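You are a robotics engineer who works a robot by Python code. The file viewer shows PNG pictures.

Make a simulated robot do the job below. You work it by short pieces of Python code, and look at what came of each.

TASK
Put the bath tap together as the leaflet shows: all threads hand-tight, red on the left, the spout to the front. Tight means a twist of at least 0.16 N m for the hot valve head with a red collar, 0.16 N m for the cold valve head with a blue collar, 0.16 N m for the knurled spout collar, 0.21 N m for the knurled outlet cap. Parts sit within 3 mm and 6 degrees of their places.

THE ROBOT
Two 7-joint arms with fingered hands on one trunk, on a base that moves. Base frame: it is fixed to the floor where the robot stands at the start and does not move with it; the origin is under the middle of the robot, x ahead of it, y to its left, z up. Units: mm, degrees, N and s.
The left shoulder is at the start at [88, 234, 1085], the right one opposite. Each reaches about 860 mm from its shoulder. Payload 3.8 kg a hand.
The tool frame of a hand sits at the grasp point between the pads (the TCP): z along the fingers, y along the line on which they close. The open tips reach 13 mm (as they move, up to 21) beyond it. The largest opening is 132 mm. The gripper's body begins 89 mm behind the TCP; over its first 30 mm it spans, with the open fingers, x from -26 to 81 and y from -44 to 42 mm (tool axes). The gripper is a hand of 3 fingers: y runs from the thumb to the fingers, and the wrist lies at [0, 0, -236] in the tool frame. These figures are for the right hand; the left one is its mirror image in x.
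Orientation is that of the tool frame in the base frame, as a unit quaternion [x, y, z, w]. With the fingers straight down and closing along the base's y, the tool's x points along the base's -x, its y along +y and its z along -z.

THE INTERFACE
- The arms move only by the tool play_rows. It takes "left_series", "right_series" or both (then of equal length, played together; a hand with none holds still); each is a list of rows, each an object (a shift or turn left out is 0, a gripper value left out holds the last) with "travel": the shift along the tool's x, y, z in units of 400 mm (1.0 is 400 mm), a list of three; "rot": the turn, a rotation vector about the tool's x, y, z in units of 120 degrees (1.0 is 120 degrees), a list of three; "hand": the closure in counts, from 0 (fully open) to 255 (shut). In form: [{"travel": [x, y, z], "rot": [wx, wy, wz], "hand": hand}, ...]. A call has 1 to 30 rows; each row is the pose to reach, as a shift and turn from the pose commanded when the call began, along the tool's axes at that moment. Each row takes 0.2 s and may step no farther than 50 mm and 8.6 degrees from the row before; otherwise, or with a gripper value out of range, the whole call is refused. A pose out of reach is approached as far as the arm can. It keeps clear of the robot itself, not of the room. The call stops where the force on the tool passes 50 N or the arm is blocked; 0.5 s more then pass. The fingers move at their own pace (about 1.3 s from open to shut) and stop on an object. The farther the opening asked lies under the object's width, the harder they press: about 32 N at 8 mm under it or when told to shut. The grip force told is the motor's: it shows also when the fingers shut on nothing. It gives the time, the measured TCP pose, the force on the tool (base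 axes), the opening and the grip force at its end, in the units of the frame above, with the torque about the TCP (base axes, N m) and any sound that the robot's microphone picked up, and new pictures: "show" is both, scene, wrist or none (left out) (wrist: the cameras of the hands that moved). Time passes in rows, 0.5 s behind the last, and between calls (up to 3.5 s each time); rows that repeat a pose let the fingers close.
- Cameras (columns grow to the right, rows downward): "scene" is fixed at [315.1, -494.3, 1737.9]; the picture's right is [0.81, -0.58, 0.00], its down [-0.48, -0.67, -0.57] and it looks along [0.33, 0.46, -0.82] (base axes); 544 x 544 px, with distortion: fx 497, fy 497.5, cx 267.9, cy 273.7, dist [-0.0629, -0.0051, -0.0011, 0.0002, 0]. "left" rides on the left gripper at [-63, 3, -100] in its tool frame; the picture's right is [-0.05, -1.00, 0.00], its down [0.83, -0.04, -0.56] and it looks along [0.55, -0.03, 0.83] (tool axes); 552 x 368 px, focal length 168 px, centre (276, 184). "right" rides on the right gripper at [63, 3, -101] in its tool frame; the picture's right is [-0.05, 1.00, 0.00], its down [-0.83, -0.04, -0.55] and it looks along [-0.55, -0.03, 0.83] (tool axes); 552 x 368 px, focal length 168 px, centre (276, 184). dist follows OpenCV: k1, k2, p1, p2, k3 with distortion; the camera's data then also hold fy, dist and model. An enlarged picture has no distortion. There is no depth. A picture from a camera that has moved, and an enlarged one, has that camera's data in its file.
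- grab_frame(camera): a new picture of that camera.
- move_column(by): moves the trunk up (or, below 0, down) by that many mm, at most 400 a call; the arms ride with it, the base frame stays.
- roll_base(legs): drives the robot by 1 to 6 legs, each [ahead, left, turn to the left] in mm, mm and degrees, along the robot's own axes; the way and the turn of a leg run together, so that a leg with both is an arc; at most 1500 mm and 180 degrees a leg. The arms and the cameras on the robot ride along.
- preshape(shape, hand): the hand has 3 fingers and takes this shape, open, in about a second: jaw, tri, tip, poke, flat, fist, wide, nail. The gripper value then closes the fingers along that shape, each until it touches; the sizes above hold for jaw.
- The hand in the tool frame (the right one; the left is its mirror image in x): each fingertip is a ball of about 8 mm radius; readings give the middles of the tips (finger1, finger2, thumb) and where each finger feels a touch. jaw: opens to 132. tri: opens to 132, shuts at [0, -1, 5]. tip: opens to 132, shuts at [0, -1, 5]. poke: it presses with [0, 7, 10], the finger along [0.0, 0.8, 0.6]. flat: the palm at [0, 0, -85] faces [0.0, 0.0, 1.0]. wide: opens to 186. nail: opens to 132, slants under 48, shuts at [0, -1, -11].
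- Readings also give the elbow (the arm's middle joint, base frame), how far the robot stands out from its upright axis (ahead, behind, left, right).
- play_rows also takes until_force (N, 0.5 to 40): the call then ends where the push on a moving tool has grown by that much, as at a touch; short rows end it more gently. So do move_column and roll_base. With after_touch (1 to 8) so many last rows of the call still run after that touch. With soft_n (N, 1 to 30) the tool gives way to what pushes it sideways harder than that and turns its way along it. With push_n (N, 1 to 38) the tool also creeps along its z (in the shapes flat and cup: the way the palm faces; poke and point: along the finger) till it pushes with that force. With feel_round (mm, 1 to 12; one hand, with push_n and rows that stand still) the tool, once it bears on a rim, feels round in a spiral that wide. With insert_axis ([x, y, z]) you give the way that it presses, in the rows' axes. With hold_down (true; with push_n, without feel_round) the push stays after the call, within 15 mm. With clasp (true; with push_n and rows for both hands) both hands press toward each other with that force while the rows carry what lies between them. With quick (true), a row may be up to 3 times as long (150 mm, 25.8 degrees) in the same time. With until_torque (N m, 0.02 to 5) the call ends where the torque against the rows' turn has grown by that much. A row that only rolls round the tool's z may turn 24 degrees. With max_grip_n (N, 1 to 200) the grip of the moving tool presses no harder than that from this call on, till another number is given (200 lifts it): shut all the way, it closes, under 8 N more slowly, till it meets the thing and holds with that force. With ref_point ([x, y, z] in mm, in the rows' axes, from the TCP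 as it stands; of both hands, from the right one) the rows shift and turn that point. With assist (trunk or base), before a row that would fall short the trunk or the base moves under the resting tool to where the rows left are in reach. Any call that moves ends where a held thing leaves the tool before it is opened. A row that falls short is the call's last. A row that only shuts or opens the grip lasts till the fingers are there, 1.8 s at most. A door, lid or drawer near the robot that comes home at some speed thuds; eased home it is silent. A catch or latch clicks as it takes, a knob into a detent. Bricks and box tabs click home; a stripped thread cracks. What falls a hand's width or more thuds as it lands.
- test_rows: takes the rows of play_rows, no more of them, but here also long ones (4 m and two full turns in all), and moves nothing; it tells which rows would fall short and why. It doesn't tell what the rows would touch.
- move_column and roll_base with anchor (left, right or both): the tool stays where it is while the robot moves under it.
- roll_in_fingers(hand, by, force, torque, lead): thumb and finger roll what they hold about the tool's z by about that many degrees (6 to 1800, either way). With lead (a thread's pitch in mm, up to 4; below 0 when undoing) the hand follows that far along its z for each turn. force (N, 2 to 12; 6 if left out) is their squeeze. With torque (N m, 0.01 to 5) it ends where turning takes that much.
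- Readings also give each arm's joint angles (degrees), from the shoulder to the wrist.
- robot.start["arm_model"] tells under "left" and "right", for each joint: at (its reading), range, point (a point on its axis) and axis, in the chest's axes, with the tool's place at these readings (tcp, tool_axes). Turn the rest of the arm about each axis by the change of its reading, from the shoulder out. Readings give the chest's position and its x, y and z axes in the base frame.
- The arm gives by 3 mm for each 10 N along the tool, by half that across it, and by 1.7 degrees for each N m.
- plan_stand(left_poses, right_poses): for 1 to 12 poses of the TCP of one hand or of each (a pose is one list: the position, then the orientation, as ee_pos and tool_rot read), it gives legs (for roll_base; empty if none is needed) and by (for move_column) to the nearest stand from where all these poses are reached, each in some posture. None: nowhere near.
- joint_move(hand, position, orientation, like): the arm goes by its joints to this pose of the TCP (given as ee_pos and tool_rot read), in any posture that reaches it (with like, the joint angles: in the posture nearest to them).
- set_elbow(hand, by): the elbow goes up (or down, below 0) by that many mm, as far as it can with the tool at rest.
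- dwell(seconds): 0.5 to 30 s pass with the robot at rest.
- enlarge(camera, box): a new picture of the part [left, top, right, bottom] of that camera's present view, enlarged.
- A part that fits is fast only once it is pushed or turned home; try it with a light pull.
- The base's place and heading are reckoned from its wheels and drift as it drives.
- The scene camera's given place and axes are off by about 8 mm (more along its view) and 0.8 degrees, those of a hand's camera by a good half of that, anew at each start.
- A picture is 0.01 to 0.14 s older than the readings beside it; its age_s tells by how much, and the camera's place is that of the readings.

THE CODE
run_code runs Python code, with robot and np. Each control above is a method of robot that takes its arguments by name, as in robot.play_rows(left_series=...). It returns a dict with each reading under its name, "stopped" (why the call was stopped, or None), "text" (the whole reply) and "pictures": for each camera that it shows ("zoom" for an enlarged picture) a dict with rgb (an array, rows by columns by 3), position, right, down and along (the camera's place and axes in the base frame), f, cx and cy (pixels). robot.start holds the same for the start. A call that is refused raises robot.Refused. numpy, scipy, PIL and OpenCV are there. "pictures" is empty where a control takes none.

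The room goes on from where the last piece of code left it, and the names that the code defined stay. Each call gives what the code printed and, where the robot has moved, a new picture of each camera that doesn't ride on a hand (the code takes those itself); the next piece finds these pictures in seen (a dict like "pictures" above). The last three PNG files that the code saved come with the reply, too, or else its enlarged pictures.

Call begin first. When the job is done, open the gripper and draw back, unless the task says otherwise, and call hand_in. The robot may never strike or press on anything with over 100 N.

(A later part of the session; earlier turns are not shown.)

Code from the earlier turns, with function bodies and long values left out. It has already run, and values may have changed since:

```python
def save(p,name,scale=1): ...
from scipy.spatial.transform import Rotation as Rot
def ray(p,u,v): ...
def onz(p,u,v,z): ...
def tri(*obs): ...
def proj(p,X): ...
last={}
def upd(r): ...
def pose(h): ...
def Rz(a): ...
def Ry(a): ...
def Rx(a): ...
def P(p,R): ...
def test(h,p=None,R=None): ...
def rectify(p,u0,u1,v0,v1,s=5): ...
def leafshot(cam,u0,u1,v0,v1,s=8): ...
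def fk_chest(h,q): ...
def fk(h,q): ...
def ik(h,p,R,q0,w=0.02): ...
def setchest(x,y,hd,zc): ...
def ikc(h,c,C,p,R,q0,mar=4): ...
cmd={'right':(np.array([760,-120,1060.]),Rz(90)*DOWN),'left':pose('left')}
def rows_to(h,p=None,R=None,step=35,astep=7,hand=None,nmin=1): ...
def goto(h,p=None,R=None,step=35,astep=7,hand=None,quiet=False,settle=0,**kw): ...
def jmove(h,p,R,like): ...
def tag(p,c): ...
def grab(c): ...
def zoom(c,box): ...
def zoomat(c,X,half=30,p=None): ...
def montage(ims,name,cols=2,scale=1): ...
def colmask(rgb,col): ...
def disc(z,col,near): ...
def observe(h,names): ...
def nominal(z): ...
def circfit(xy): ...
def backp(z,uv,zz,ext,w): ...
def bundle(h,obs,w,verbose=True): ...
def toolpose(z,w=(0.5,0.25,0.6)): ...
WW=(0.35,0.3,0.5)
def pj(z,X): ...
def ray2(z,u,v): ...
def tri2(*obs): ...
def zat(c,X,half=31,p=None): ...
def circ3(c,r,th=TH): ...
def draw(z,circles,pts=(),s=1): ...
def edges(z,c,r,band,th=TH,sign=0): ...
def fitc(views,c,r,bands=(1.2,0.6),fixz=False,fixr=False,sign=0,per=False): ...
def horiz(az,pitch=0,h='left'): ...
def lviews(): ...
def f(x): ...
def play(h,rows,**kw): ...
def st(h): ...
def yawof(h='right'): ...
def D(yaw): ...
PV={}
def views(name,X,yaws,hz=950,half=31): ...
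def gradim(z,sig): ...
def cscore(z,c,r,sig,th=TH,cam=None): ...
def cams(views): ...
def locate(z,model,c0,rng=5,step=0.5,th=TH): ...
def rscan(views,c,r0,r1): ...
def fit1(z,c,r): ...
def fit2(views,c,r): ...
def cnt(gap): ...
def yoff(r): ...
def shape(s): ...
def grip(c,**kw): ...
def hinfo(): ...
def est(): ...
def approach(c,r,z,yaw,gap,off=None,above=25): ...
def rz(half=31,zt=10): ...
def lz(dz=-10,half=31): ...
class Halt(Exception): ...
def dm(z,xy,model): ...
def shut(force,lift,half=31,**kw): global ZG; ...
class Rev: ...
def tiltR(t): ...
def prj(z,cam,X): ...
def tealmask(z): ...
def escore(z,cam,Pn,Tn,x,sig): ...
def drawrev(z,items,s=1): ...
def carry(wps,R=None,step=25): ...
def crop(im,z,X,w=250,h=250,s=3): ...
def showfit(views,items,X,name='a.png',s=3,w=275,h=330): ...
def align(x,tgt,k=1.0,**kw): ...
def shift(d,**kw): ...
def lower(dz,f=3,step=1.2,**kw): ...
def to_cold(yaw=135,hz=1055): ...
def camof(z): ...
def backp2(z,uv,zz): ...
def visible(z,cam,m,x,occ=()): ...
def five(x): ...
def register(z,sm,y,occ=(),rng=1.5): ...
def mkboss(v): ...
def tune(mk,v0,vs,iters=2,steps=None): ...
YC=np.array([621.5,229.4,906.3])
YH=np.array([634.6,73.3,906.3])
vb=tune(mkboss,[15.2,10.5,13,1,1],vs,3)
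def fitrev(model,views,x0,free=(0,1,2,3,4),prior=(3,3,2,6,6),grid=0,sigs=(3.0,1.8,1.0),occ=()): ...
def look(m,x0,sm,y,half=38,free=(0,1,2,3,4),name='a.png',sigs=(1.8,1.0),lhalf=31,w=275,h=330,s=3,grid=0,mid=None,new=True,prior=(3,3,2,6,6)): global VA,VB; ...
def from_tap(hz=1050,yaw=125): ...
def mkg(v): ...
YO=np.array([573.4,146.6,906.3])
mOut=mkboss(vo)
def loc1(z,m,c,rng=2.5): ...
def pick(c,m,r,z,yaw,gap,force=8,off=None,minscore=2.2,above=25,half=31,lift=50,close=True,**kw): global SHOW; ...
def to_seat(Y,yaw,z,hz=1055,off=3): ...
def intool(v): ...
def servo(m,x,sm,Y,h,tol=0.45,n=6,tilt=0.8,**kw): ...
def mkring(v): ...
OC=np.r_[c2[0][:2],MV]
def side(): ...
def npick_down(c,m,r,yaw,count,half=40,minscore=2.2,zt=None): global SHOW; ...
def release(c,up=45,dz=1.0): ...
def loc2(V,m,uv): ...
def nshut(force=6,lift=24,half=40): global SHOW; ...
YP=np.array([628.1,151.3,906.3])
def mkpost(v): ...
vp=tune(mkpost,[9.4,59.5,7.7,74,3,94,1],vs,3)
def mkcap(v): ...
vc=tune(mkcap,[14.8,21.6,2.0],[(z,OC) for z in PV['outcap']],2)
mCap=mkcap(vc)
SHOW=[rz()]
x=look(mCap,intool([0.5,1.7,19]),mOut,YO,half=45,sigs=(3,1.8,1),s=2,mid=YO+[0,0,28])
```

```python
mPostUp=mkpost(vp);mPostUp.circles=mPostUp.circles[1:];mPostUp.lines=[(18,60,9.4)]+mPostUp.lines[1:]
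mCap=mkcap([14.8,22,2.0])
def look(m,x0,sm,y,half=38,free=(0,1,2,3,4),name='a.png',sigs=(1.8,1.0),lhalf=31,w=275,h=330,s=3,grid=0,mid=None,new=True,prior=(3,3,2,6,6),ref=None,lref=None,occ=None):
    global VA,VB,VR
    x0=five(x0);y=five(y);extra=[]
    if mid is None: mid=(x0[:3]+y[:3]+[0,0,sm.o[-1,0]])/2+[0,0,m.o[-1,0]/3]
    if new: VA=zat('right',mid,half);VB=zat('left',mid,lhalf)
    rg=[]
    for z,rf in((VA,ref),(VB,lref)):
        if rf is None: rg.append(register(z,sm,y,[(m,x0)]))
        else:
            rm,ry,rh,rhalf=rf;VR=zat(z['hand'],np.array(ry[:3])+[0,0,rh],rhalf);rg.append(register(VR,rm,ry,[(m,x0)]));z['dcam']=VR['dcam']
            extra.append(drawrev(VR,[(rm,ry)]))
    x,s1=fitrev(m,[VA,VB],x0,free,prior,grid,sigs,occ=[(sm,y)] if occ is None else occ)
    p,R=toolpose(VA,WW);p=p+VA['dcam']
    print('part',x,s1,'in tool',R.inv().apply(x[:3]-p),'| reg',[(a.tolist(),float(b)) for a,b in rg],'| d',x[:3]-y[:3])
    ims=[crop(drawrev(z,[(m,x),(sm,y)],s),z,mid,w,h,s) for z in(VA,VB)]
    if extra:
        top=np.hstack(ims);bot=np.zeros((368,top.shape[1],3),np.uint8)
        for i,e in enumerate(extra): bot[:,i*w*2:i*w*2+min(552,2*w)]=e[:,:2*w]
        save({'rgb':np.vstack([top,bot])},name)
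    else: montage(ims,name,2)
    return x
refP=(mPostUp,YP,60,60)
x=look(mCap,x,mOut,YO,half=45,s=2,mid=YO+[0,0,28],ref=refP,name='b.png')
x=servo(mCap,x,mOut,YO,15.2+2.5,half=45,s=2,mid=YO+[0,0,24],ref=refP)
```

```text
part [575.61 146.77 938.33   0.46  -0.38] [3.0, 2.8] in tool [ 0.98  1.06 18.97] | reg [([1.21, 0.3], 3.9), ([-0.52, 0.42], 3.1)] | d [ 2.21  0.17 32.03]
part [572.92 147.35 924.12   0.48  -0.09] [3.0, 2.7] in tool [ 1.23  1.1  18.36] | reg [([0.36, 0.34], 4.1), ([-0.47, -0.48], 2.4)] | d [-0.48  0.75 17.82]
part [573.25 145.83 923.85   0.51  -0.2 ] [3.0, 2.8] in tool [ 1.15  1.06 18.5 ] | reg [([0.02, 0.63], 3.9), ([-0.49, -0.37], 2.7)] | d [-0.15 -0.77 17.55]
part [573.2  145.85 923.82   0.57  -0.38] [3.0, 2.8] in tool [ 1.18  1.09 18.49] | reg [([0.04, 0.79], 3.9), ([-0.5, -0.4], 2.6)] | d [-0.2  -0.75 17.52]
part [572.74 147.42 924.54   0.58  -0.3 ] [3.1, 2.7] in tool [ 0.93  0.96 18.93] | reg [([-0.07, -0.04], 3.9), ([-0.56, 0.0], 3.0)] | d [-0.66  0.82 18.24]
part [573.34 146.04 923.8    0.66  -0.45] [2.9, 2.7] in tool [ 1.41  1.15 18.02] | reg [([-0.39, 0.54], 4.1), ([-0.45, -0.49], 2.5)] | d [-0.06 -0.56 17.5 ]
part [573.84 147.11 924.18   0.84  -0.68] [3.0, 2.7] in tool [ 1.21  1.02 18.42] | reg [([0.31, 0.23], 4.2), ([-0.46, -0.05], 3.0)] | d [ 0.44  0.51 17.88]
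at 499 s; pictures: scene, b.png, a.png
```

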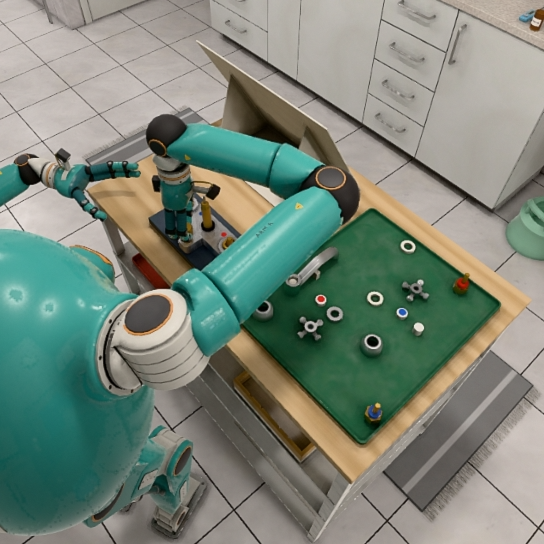

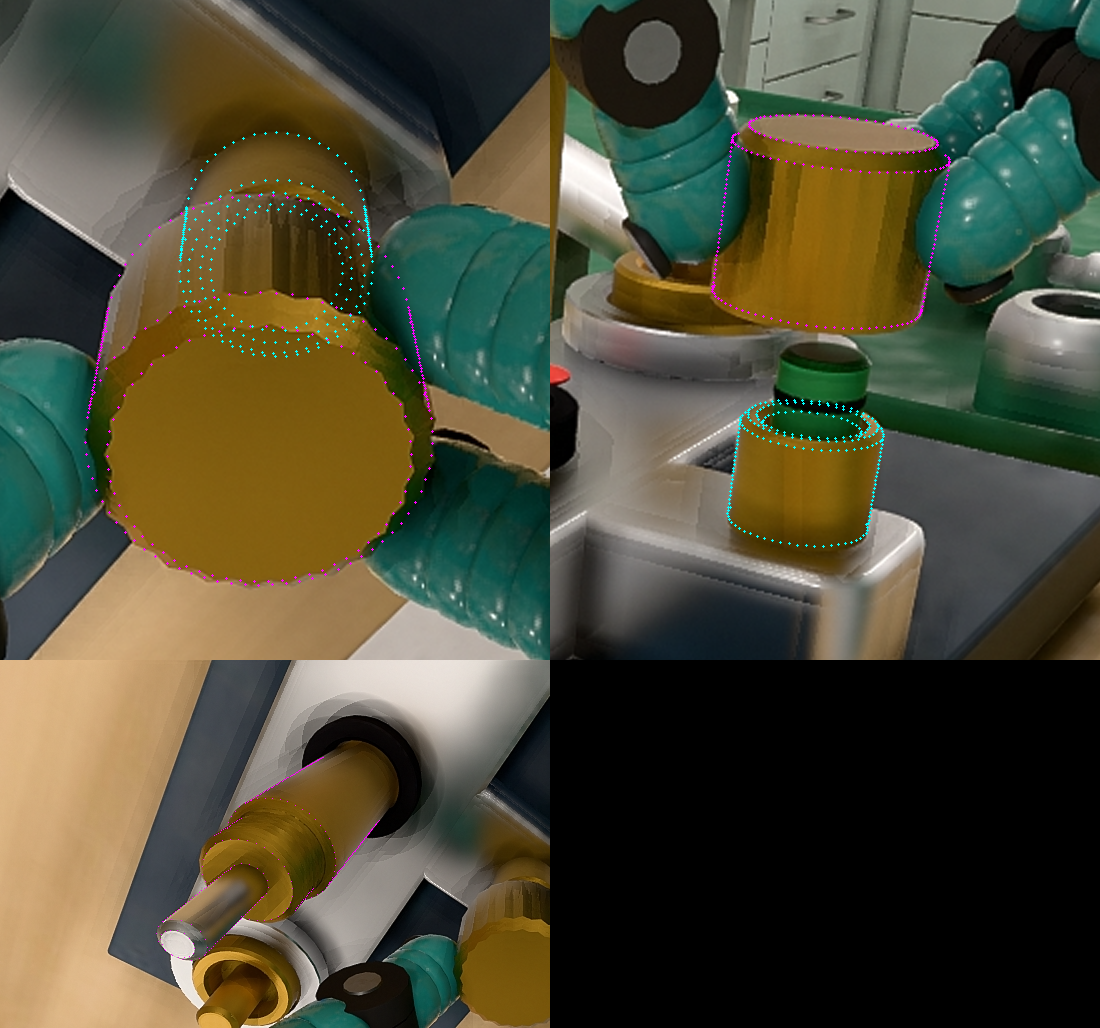

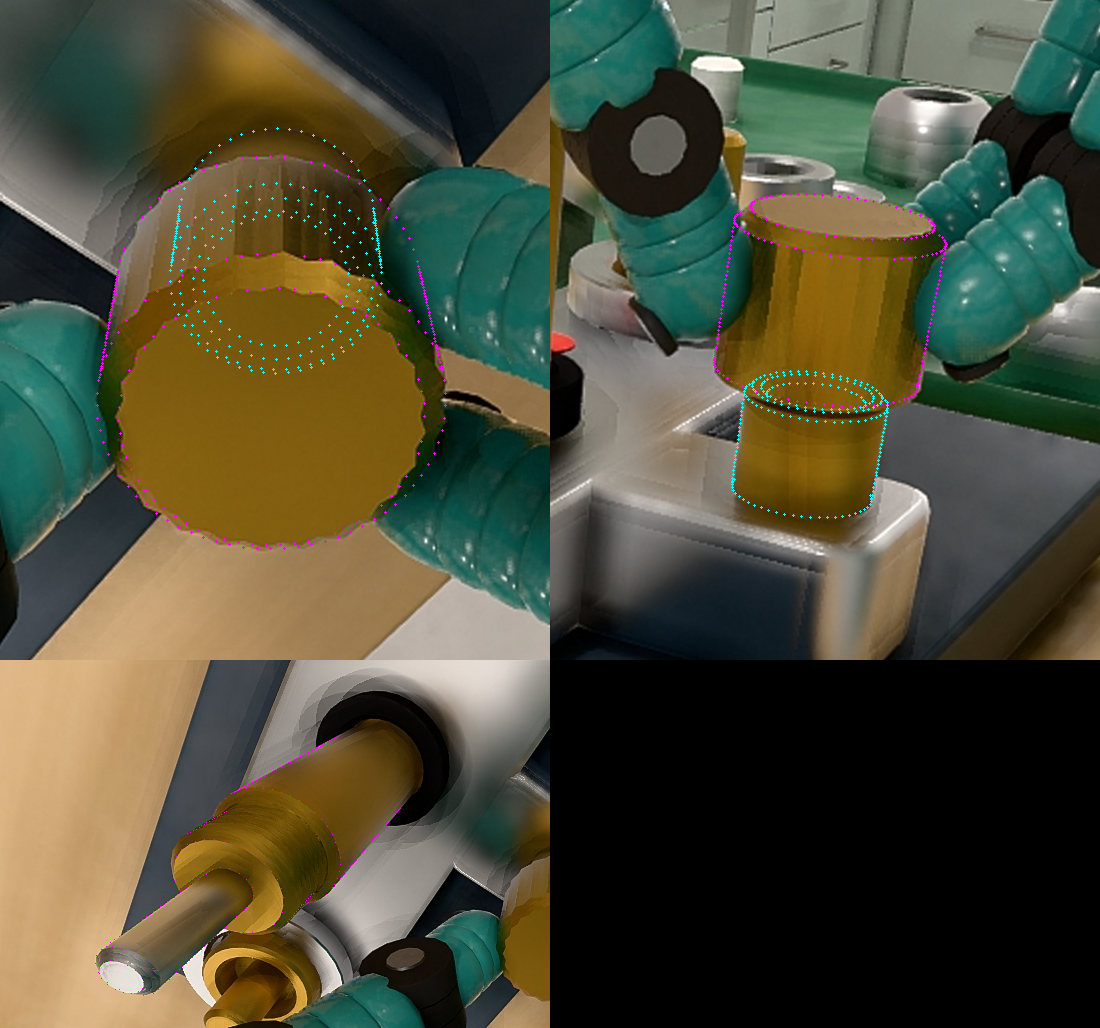

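```python
lower(14,4,step=1)
x=look(mCap,intool([1.2,1.05,18.4]),mOut,YO,half=45,s=2,mid=YO+[0,0,22],ref=refP,lref=(mPostUp,YP,50,45),sigs=(3,1.8,1))
```

```text
right p [573.1 148.2 937. ] ypr [134.97  -0.26  -0.02] F [0.2, -1.2, 1.0] T [-0.02, 0.0, 0.04] gap 21.3 gf 10.4 q [102  48 -72 117 -86  89  76] stopped in row 11 (right hand): the force on the tool changed by as much as was asked; the commanded pose now 
 went down 5.7
  tips [[11.9, 19.1, 4.9], [-11.8, 16.4, 3.7], [-0.3, -19.7, 3.2]] touch ['right_touch: [[9.7, 14.0, 5.0], [-7.8, 12.9, 5.2], [-1.4, -13.2, 3.8]]'] gap 21.3 gf 10.4
part [573.27 146.49 918.11  -0.51  -0.54] [3.1, 2.8] in tool [ 1.3   0.88 18.51] | reg [([0.09, 0.41], 3.8), ([-0.4, -0.09], 3.3)] | d [-0.13 -0.11 11.81]
at 502 s; pictures: scene, a.png
```

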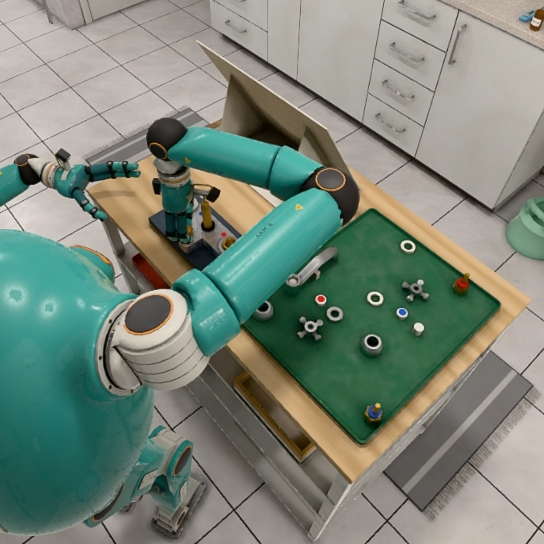

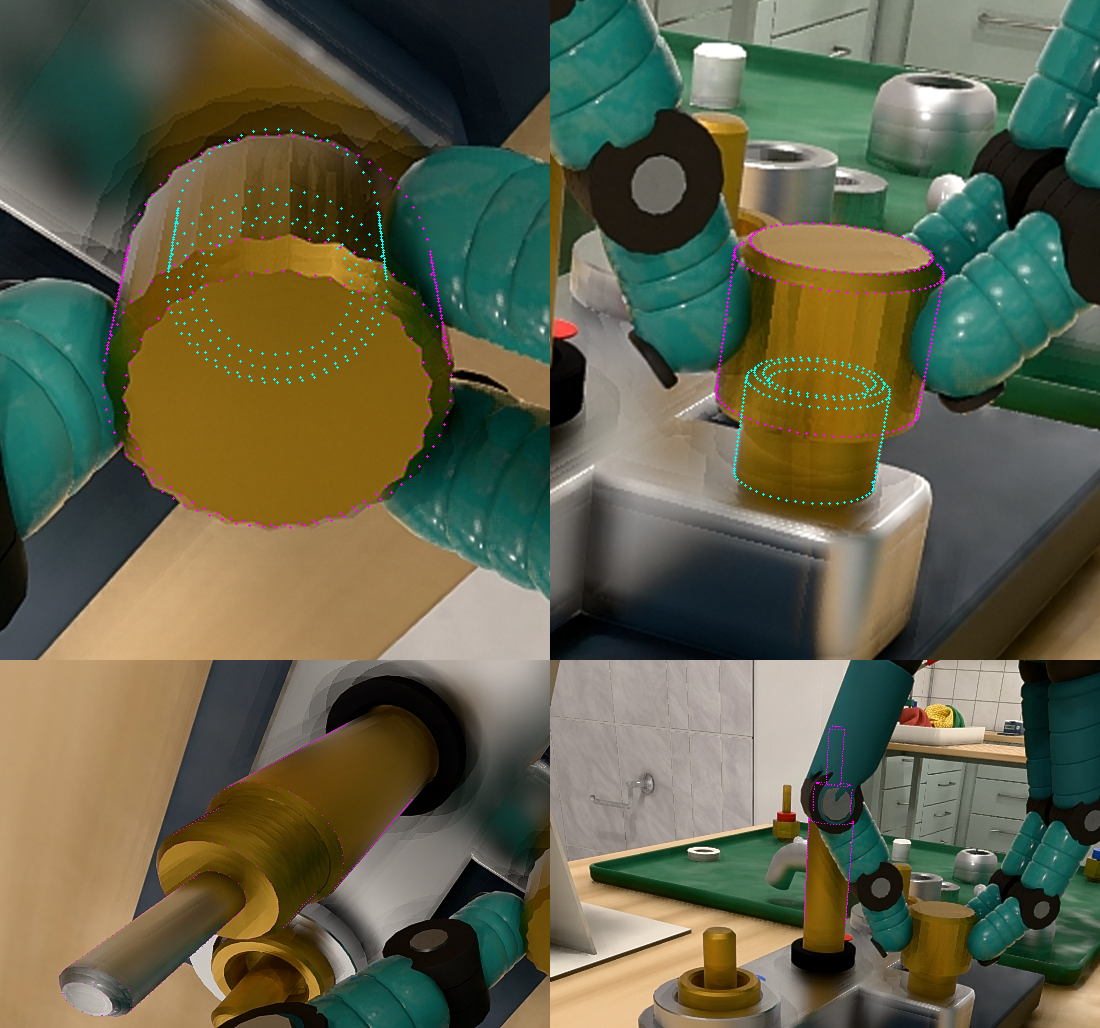

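```python
def arc_rows(A,off,yaw1,dstep,z=None):
    p0,R0=cmd['right'];y0=yawof()
    y0=y0+360*round((yaw1-y0)/360) if abs(yaw1-y0)>200 else y0
    n=int(np.ceil(abs(yaw1-y0)/dstep));rows=[]
    e0=p0[:2]-(np.array(A[:2])-D(y0).apply([off[0],off[1],0])[:2]);Q0=R0*D(y0).inv()
    for i in range(1,n+1):
        k=max(0,1-i/4);yy=y0+(yaw1-y0)*i/n;R=Rot.from_rotvec(Q0.as_rotvec()*k)*D(yy)
        p=np.r_[np.array(A[:2])-D(yy).apply([off[0],off[1],0])[:2]+k*e0,p0[2] if z is None else p0[2]+(z-p0[2])*i/n]
        rows.append({'travel':(R0.inv().apply(p-p0)/400).tolist(),'rot':((R0.inv()*R).as_rotvec(degrees=True)/120).tolist()})
    return rows
def sounds(r):
    s=[l for l in r['text'].split('\n') if any(w in l.lower() for w in('sound','heard','click','crack','thud'))]
    if s: print('  SOUND',s)
def back(A,off,yaw,gap,z=None):
    grip(cnt(gap));rows=arc_rows(A,off,yaw,8,z);r=play('right',rows+[rows[-1]],until_force=5)
    if r['stopped']: st('right');hinfo();raise Halt('touch on the way back')
def turn(A,off,yaw,tq=0.15,push=3,dstep=5,force=None):
    if force: grip(255,max_grip_n=force)
    y0=yawof();z0=pose('right')[0][2]
    kw=dict(push_n=push) if push else {}
    rows=arc_rows(A,off,yaw,dstep)[:29]
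    r=play('right',rows+[rows[-1]],until_torque=tq,**kw)
    print(' turned',round((y0-yawof())%360,1),'dz',round(pose('right')[0][2]-z0,1),end=' | ');st('right');sounds(r);return r
OFF=(0.8,1.3)
back(YO,OFF,228,38)
r=turn(YO,OFF,132,force=12);hinfo()
def chk(m,v,Y,sm,**kw): return look(m,intool(v),sm,Y,**kw)
x=look(mCap,x-[0,0,0.5,0,0],mOut,YO,half=45,s=2,mid=YO+[0,0,22],ref=refP,lref=(mPostUp,YP,50,45),sigs=(3,1.8,1))
```

```text
turned 95.9 dz -0.3 | right p [573.9 147.8 935. ] ypr [132.1    0.09   0.21] F [2.2, -1.3, 3.3] T [-0.04, 0.0, 0.02] gap 21.8 gf 12.4 q [101  48 -71 117 -87  90  79] 
  tips [[11.8, 18.2, 4.5], [-12.4, 19.6, 5.2], [0.1, -19.2, 3.5]] touch ['right_touch: [[8.0, 13.5, 5.4], [-8.8, 13.8, 5.2], [1.3, -13.4, 3.7]]'] gap 21.8 gf 12.4
part [573.52 145.92 918.88  -0.56  -0.01] [3.1, 2.7] in tool [ 0.2  1.5 15.4] | reg [([0.61, 0.71], 3.8), ([-0.39, -1.56], 3.5)] | d [ 0.12 -0.68 12.58]
at 512 s; pictures: scene, a.png
```

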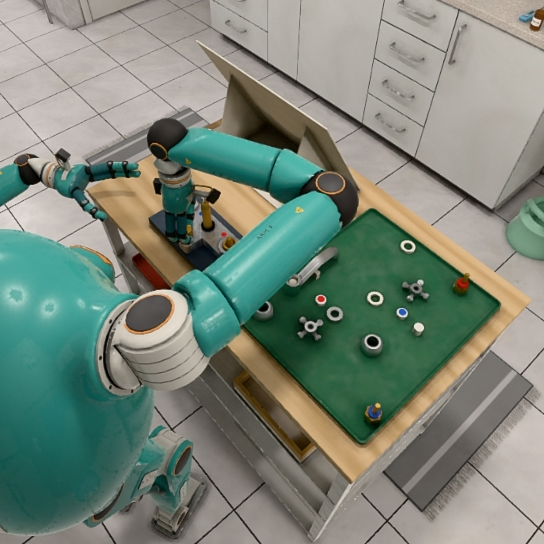

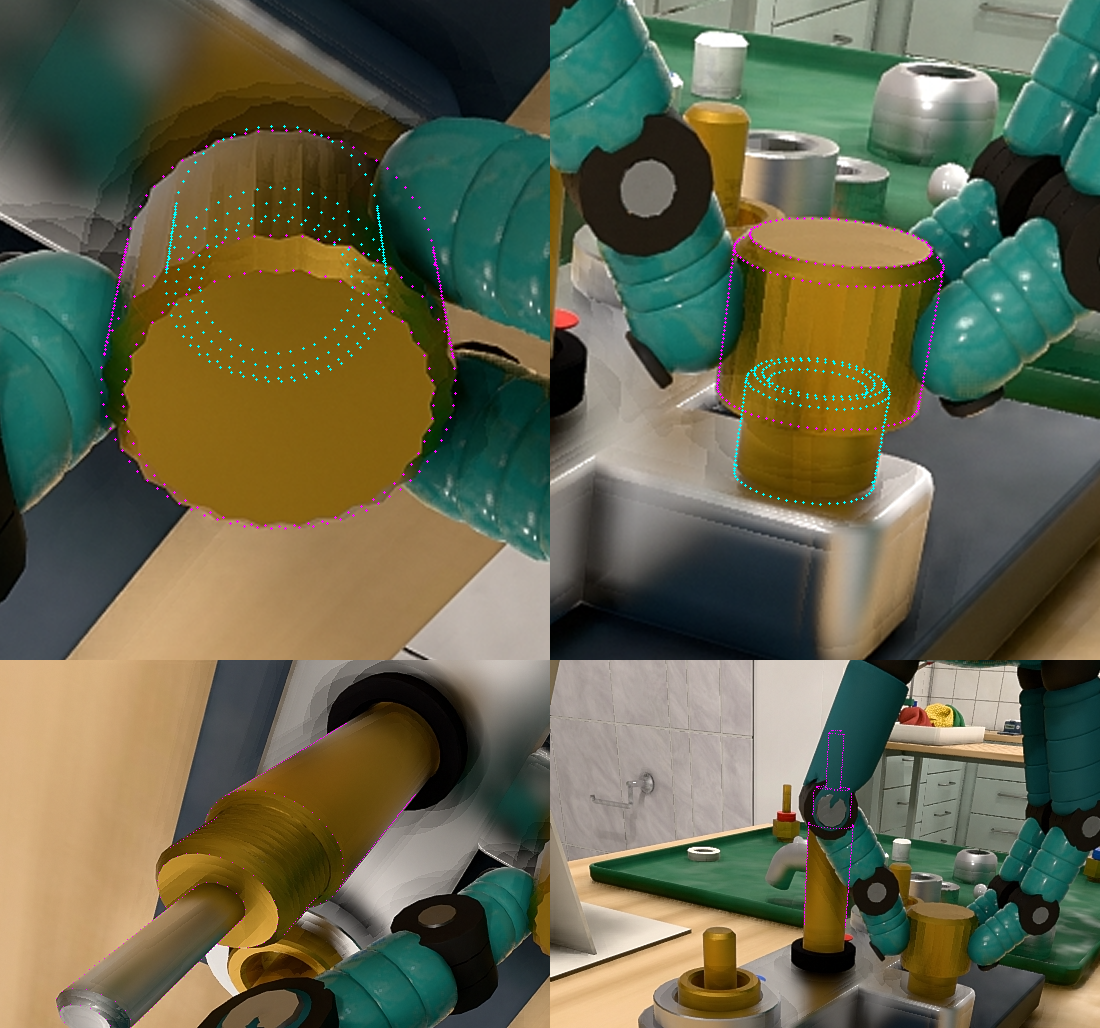

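```python
mBossTop=mkboss(vb);mBossTop.circles=mBossTop.circles[1:];mBossTop.lines=[(9,12,15.5)]
refC=(mBossTop,YC,10,31)
def height(m,Y,h0,lref=refC,hh=22):
    zl=zat('left',Y+[0,0,hh]);rm,ry,rh,rhalf=lref;zr=zat('left',ry+[0,0,rh],rhalf);rg=register(zr,rm,ry);zl['dcam']=zr['dcam']
    best=None
    for dz in(0,-1,-2,1):
        x,s=fitrev(m,[zl],np.r_[Y[:2],Y[2]+h0+dz],free=(0,1,2),prior=(.5,.5,5,1,1),sigs=(1.5,1.0))
        if best is None or s[0]>best[1]: best=(x,s[0])
    print('  height',round(best[0][2]-Y[2],2),'xy',best[0][:2]-Y[:2],best[1],rg[0]);return best[0][2]-Y[2],drawrev(zl,[(m,best[0])])
hc,im=height(mCap,YO,11.5);ims=[im];OFF=(0.3,1.5)
for i in range(3):
    back(YO,OFF,228,38,z=YO[2]+hc+18)
    r=turn(YO,OFF,132,force=12)
    hc,im=height(mCap,YO,hc);ims.append(im)
    if r['stopped']: break
montage(ims,'a.png',2)
```

```text
height 11.01 xy [-0.09  0.07] 2.7 [-0.31  0.18]
 turned 96.4 dz -2.0 | right p [576.4 148.2 931.8] ypr [131.59  -0.1    0.05] F [2.1, -0.9, 1.5] T [-0.05, 0.0, 0.05] gap 23.4 gf 11.5 q [ 99  47 -69 117 -88  92  79] 
  height 10.56 xy [-0.16  0.06] 2.6 [-0.28  0.16]
 turned 96.3 dz -1.3 | right p [575.1 149.7 932.2] ypr [131.74  -0.08  -0.46] F [2.2, 1.4, 2.4] T [-0.03, -0.03, -0.01] gap 21.6 gf 12.0 q [ 98  47 -68 117 -89  93  80] 
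  height 10.0 xy [-0.09 -0.04] 2.7 [-0.45  0.23]
 turned 95.7 dz -1.2 | right p [570.9 148.2 931.1] ypr [132.35  -0.27   0.24] F [-0.8, 6.1, 0.9] T [0.0, 0.02, 0.06] gap 21.2 gf 12.0 q [ 97  46 -67 117 -89  94  79] 
  height 9.56 xy [-0.01  0.1 ] 2.9 [-0.42  0.31]
at 542 s; pictures: scene, a.png
```

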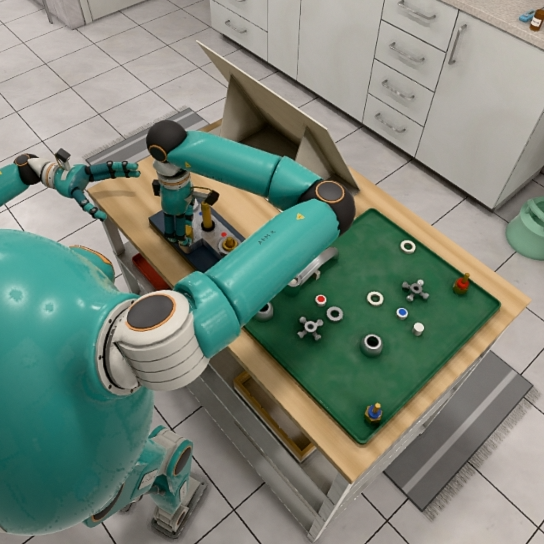

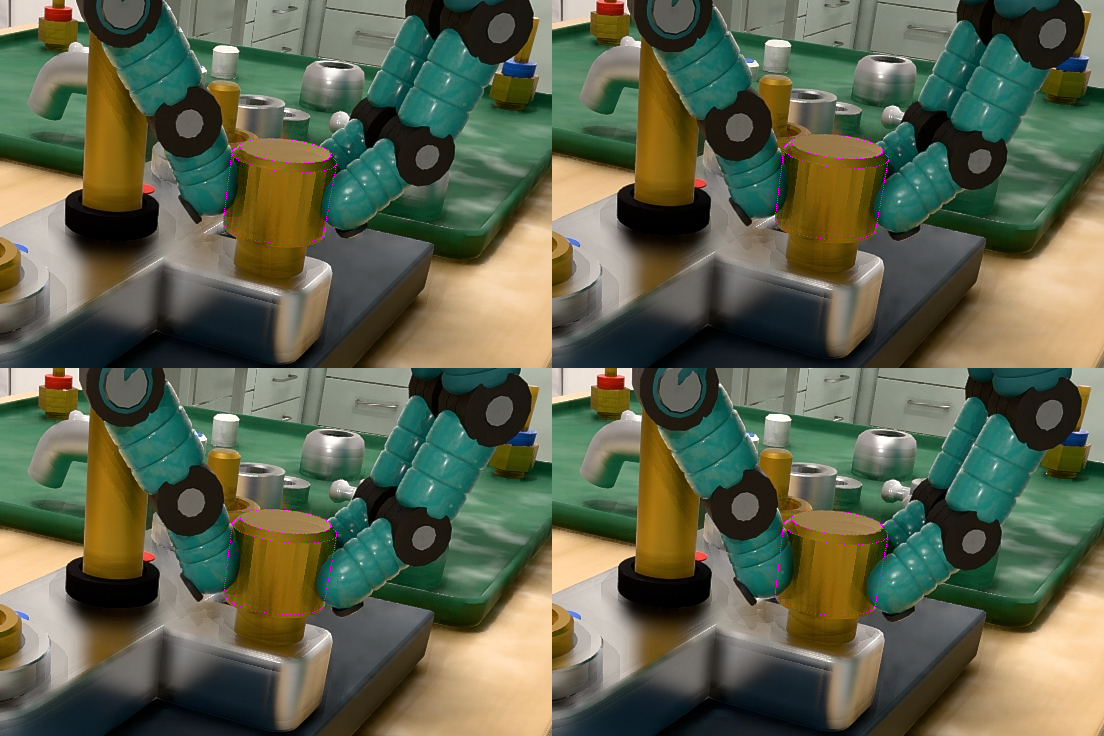

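```python
def play(h,rows,**kw):
    r=upd(robot.play_rows(**{h+'_series':rows},**kw))
    p0,R0=cmd[h]; row=rows[-1]
    p=p0+R0.apply(np.array(row.get('travel',[0,0,0]))*400); R=R0*Rot.from_rotvec(np.array(row.get('rot',[0,0,0]))*120,degrees=True)
    pm,Rm=pose(h);F=np.array(last[h+'_force'])
    if r['stopped'] or 'soft_n' in kw or 'feel_round' in kw: cmd[h]=(pm-F*[.15,.15,.3]*(np.linalg.norm(F)>1.5),Rm)
    elif 'push_n' in kw: cmd[h]=(np.r_[p[:2],pm[2]-0.3*F[2]],R)
    else:
        if np.linalg.norm(p-pm)>4: print('NOTE cmd-meas',p-pm,r['text'].split('\n')[-1])
        if (np.linalg.norm(p-p0)>20 or (R*R0.inv()).magnitude()>0.3) and np.linalg.norm(F)<2.5 and 'short' not in r['text']:
            p=p+0.25*(pm-p);R=Rot.from_rotvec(0.25*(Rm*R.inv()).as_rotvec())*R
        cmd[h]=(p,R)
    return r
def resync(k=0.6):
    z=grab('right');z['loaded']=True;pm,Rm=toolpose(z,WW);p,R=cmd['right']
    cmd['right']=(p+k*(pm-p),Rot.from_rotvec(k*(Rm*R.inv()).as_rotvec())*R);return pm-p
def back(A,off,yaw,gap,z=None):
    grip(cnt(gap));resync(0.6);rows=arc_rows(A,off,yaw,8,z);r=play('right',rows+[rows[-1]],until_force=5)
    if r['stopped']: st('right');hinfo();raise Halt('touch on the way back')
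grip(cnt(38));print(resync(1.0));ims=[]
for i in range(4):
    back(YO,OFF,228,38,z=YO[2]+hc+19)
    r=turn(YO,OFF,132,force=12,push=2)
    hc,im=height(mCap,YO,hc);ims.append(im)
    if r['stopped']: break
montage(ims,'a.png',2)
```

```text
[ 0.76  1.02 -0.58]
 turned 96.0 dz -2.3 | right p [572.1 146.4 931.8] ypr [131.95  -0.06   0.15] F [-6.6, 0.9, 2.0] T [-0.02, 0.05, 0.02] gap 22.3 gf 11.6 q [ 96  46 -65 118 -90  95  80] 
  height 8.98 xy [-0.25 -0.02] 2.7 [-0.25 -0.22]
 turned 96.0 dz -2.1 | right p [574.1 145.6 933.3] ypr [131.95   0.2    0.16] F [-5.6, -1.8, 1.8] T [-0.04, 0.11, -0.01] gap 22.0 gf 11.7 q [ 95  46 -64 117 -90  97  79] 
  height 8.56 xy [0.07 0.01] 2.7 [-0.04 -0.63]
 turned 96.0 dz -0.7 | right p [575.2 144.5 932.3] ypr [132.46   0.3    0.12] F [-2.8, -6.4, 1.3] T [-0.04, 0.05, 0.04] gap 21.9 gf 12.2 q [ 94  45 -62 117 -91  98  79] 
  height 8.15 xy [0.03 0.01] 2.6 [ 0.04 -0.18]
 turned 95.9 dz -1.8 | right p [575.3 147.7 931.4] ypr [131.84   0.12  -0.3 ] F [1.9, -3.6, 1.2] T [-0.06, 0.02, 0.07] gap 22.1 gf 12.5 q [ 93  44 -61 117 -92  99  79] 
  height 7.73 xy [-0.16 -0.01] 2.6 [ 0.03 -0.47]
at 586 s; pictures: scene, a.png
```

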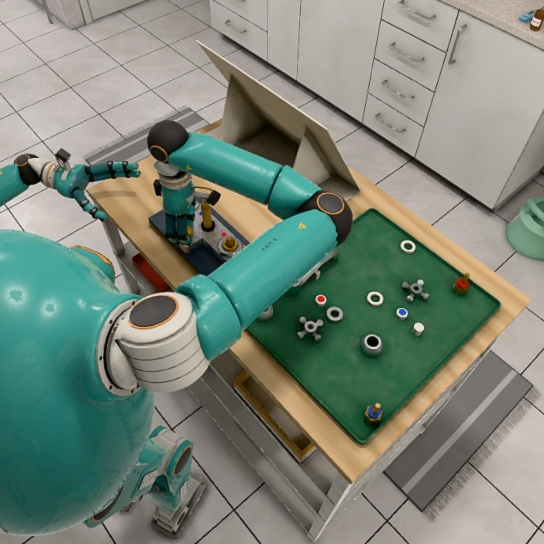

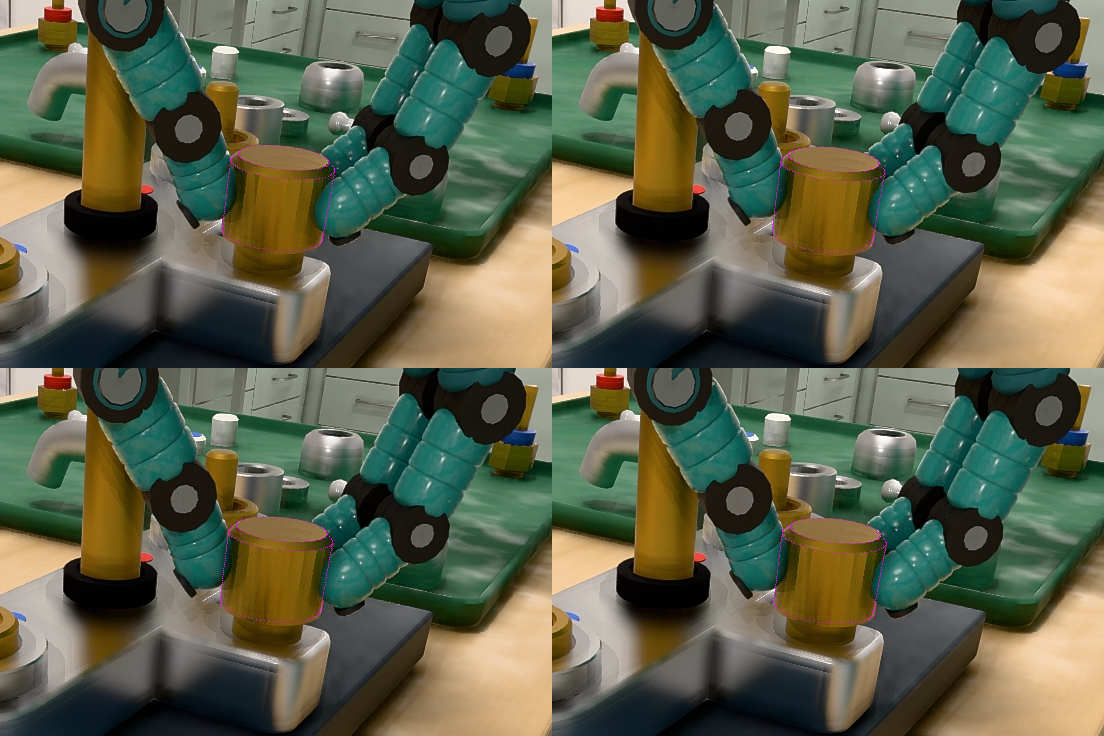

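```python
ims=[];OFF=(0.0,1.0)
for i in range(4):
    back(YO,OFF,228,38,z=YO[2]+hc+19.5)
    r=turn(YO,OFF,132,force=8,push=2,tq=0.12)
    h0=hc;hc,im=height(mCap,YO,hc);ims.append(im)
    if r['stopped'] or h0-hc<0.2: break
hinfo()
montage(ims,'a.png',2)
```

```text
turned 95.9 dz -1.3 | right p [574.2 146.7 932.2] ypr [132.1    0.15   0.06] F [2.0, -4.9, 1.1] T [-0.04, -0.01, 0.01] gap 23.6 gf 7.9 q [ 92  44 -60 117 -92 100  79] 
  height 7.18 xy [-0.49 -0.16] 2.7 [ 0.  -0.4]
 turned 95.9 dz -2.7 | right p [575.1 147.6 930.4] ypr [131.95  -0.1    0.05] F [1.8, -3.7, 2.2] T [-0.02, -0.03, 0.05] gap 23.9 gf 8.1 q [ 91  44 -60 117 -93 100  79] 
  height 6.79 xy [-0.14  0.06] 2.5 [-0.03 -0.45]
 turned 95.9 dz -0.4 | right p [575.2 147.2 931.5] ypr [132.1   -0.03  -0.36] F [3.8, -1.9, 3.3] T [-0.01, -0.03, 0.11] gap 21.3 gf 8.3 q [ 93  45 -62 117 -92  98  79] 
  height 6.32 xy [-0.09  0.13] 2.6 [-0.07 -0.39]
 turned 17.1 dz 0.6 | right p [574.5 148.4 931.3] ypr [-149.04    0.25   -0.05] F [1.2, 1.2, 1.2] T [0.01, -0.04, 0.09] gap 22.1 gf 8.2 q [ 93  45 -62 117 -92  98   1] stopped in row 5 (right hand): the torque grew by the amount asked; the commanded pose is now the measured one
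  height 9.39 xy [ 0.16 -0.12] 2.5 [-0.4  -0.19]
  tips [[11.9, 17.5, 5.0], [-12.0, 19.3, 4.5], [-0.3, -19.8, 4.7]] touch ['right_touch: [[7.8, 11.7, 5.4], [-7.6, 13.8, 5.4], [0.2, -13.6, 3.4]]'] gap 22.1 gf 8.2
at 627 s; pictures: scene, a.png
```

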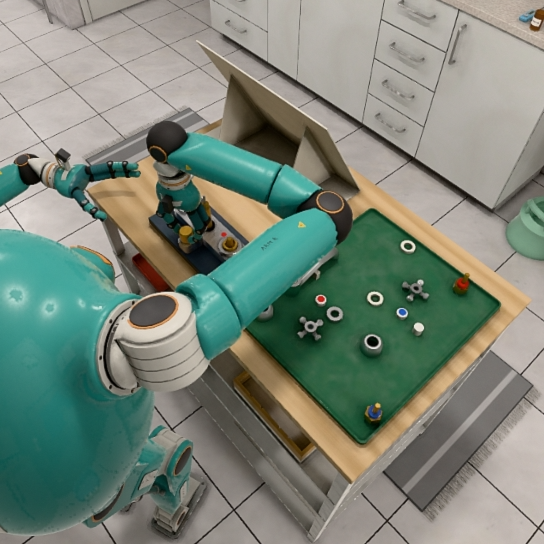

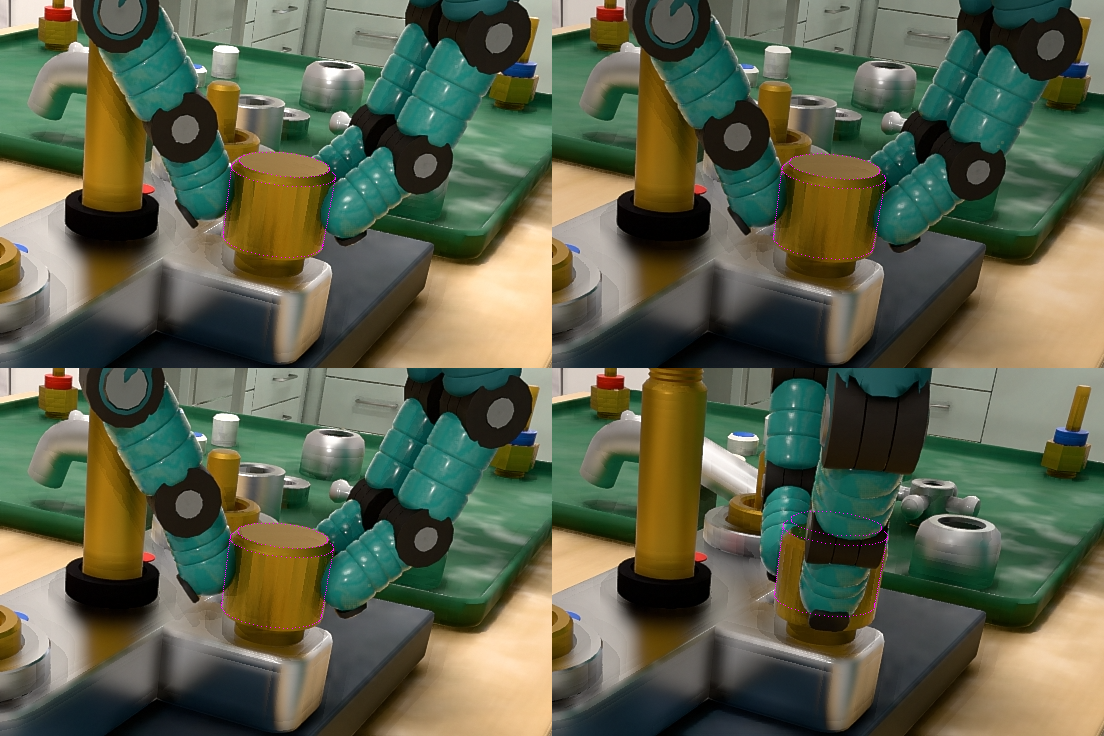

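```python
def tq_mean(n=3):
    T=[];
    for i in range(n):
        play('right',[{}]*3);T.append(last['right_wrist_torque'][2])
    return float(np.mean(T))
def tighten(A,off,target,ymin,dstep=4,maxn=25):
    for i in range(maxn):
        y=yawof()%360
        if y-dstep<ymin: print('out of range');return False
        rows=arc_rows(A,off,y-dstep,dstep/2)
        r=play('right',rows+[rows[-1]]*3);t=last['right_wrist_torque'][2];sounds(r)
        if t>target-0.04: t=tq_mean()
        print(round(y-dstep),round(t,3),last['right_force'],end=' ; ')
        if t>=target: print('\nTIGHT',round(t,3));return True
    return False
grip(255,max_grip_n=20);print(tq_mean());hc=6.2
tighten(YO,OFF,0.30,132);hinfo()
```

```text
0.05333333333333334
207 0.12 [1.0, 3.0, 0.0] ; 203 0.22 [2.0, 1.8, 0.2] ; 199 0.19 [4.1, 1.6, -0.1] ; 195 0.18 [3.9, 3.0, 0.2] ; 191 0.25 [4.4, 1.6, 0.1] ; 187 0.26 [6.3, 0.6, -0.5] ; 183 0.25 [3.1, 1.1, 0.2] ; 179 0.28 [3.5, 1.3, 0.2] ; 175 0.28 [4.4, 0.8, -0.9] ; 171 0.323 [4.0, 0.6, -0.3] ; 
TIGHT 0.323
  tips [[12.4, 16.0, 5.2], [-12.5, 16.9, 4.6], [0.1, -18.8, 3.9]] touch ['right_touch: [[7.6, 11.1, 4.7], [-8.9, 13.7, 3.6], [0.5, -12.7, 3.8]]'] gap 20.9 gf 20.3
at 650 s; pictures: scene
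```

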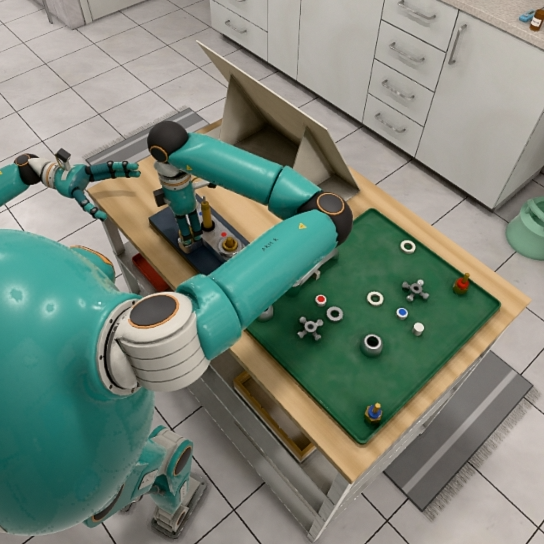

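```python
grip(cnt(38));resync(0.8);shift([0,0,40],until_force=5)
hc,im=height(mCap,YO,6.2)
def survey(items,yaws=(140,215),hz=1045,upd_=False):
    VV={k:[] for k in items}
    carry([[*cmd['right'][0][:2],hz]])
    for yaw in yaws:
        goto('right',[618,150,hz],D(yaw),quiet=True,settle=2)
        for k,(m,Y) in items.items(): VV[k].append(zat('right',Y+[0,0,m.o[-1,0]*0.7],31 if m.o[-1,0]<60 else 45))
    ims=[];out={}
    for k,(m,Y) in items.items():
        R=[fitrev(m,[z],Y,free=(0,1),grid=2,sigs=(1.5,1.0)) for z in VV[k]]
        out[k]=np.mean([r[0][:2] for r in R],0);print(k,out[k]-Y[:2],[((r[0][:2]-Y[:2]).round(1).tolist(),r[1]) for r in R])
        ims.append(drawrev(VV[k][0],[(m,R[0][0])]))
    return out,ims
out,ims=survey(dict(hot=(mBossTop,YH),cold=(mBossTop,YC),post=(mPostUp,YP)))
montage(ims+[im],'a.png',2)
```

```text
height 6.09 xy [-0.23  0.01] 2.9 [-0.46 -0.19]
hot [-0.25 -0.16] [([-0.2, -0.0], [4.4]), ([-0.3, -0.3], [3.2])]
cold [-0.19  0.02] [([-0.3, 0.1], [3.3]), ([-0.1, -0.1], [3.4])]
post [-0.11  0.07] [([-0.1, 0.0], [3.9]), ([-0.1, 0.1], [4.3])]
at 658 s; pictures: scene, a.png
```

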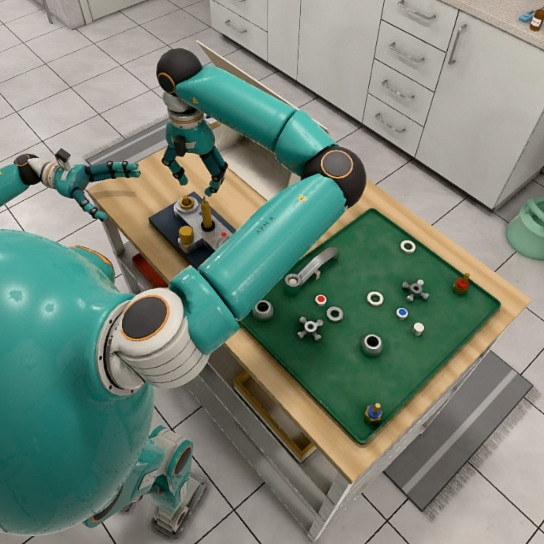

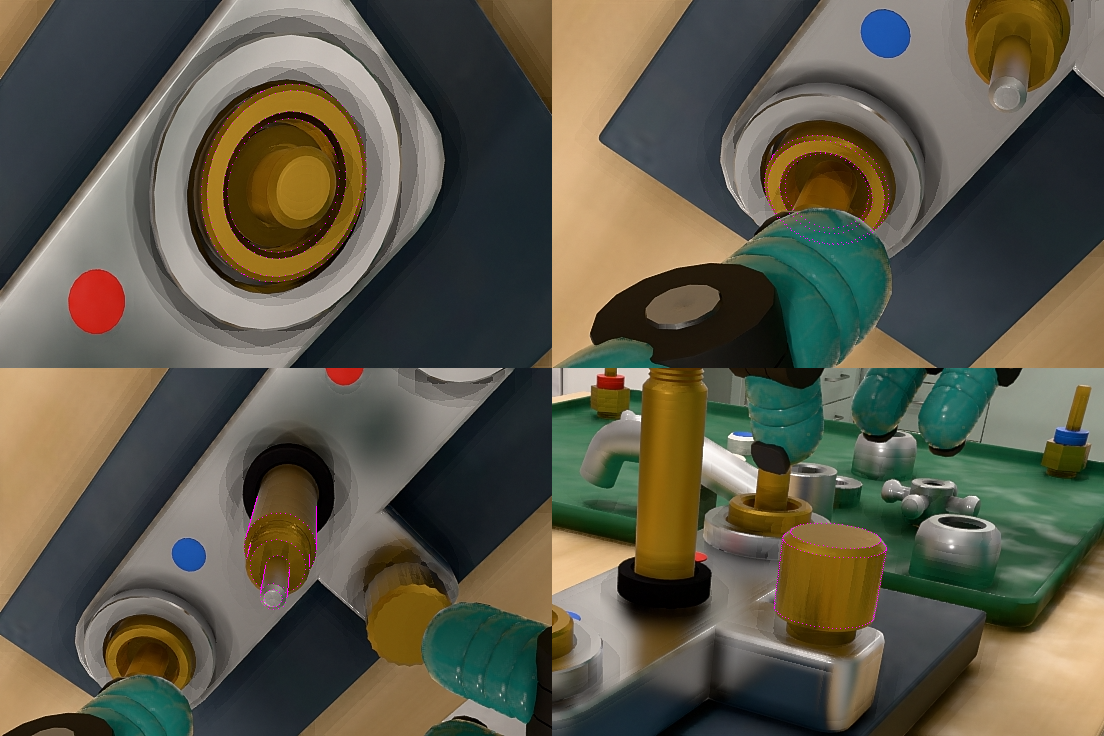

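```python
from_tap(1050);grip(0)
carry([[700,-250,990]],D(110))
test('right',[640,-366,885],D(100));test('right',[975,-272,885],D(100))
V=views('bluehead',np.array([642,-366,895.]),(110,30),hz=965,half=36);st('right')
carry([[750,-300,985]],D(40))
V2=views('redhead',np.array([975,-272,895.]),(30,120),hz=965,half=36);st('right')
zl=[zat('left',[642,-366,895.]),zat('left',[975,-272,895.])]
montage(V+V2+zl,'a.png',2)
```

```text
every row is in reach
right fingertips at the last pose, as now bent (base frame): [[569.0, -391.0, 881.0], [565.0, -367.0, 880.0], [714.0, -353.0, 882.0]]
every row is in reach
right fingertips at the last pose, as now bent (base frame): [[904.0, -297.0, 881.0], [900.0, -273.0, 880.0], [1049.0, -259.0, 882.0]]
NOTE cmd-meas [-5.7 -7.5 -1.5] stops so far: 1
NOTE cmd-meas [-4.3 -9.5 -1. ] stops so far: 1
right p [ 646.3 -356.5  966. ] ypr [30.02  0.    0.  ] F [0.7, -0.5, 0.1] T [-0.02, 0.0, -0.01] gap 130.3 gf 0.0 q [ 90 147 -90 128 -72  73  89] 
NOTE cmd-meas [-2.1 -6.4 -1.9] stops so far: 1
NOTE cmd-meas [-2.  -5.1 -1.2] stops so far: 1
right p [ 978.  -269.7  965.3] ypr [120.   0.   0.] F [0.1, 0.0, -0.5] T [0.05, -0.01, 0.0] gap 130.3 gf 0.0 q [ 92  79 -75  40 -80  91 -19]
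at 678 s; pictures: scene, a.png
```

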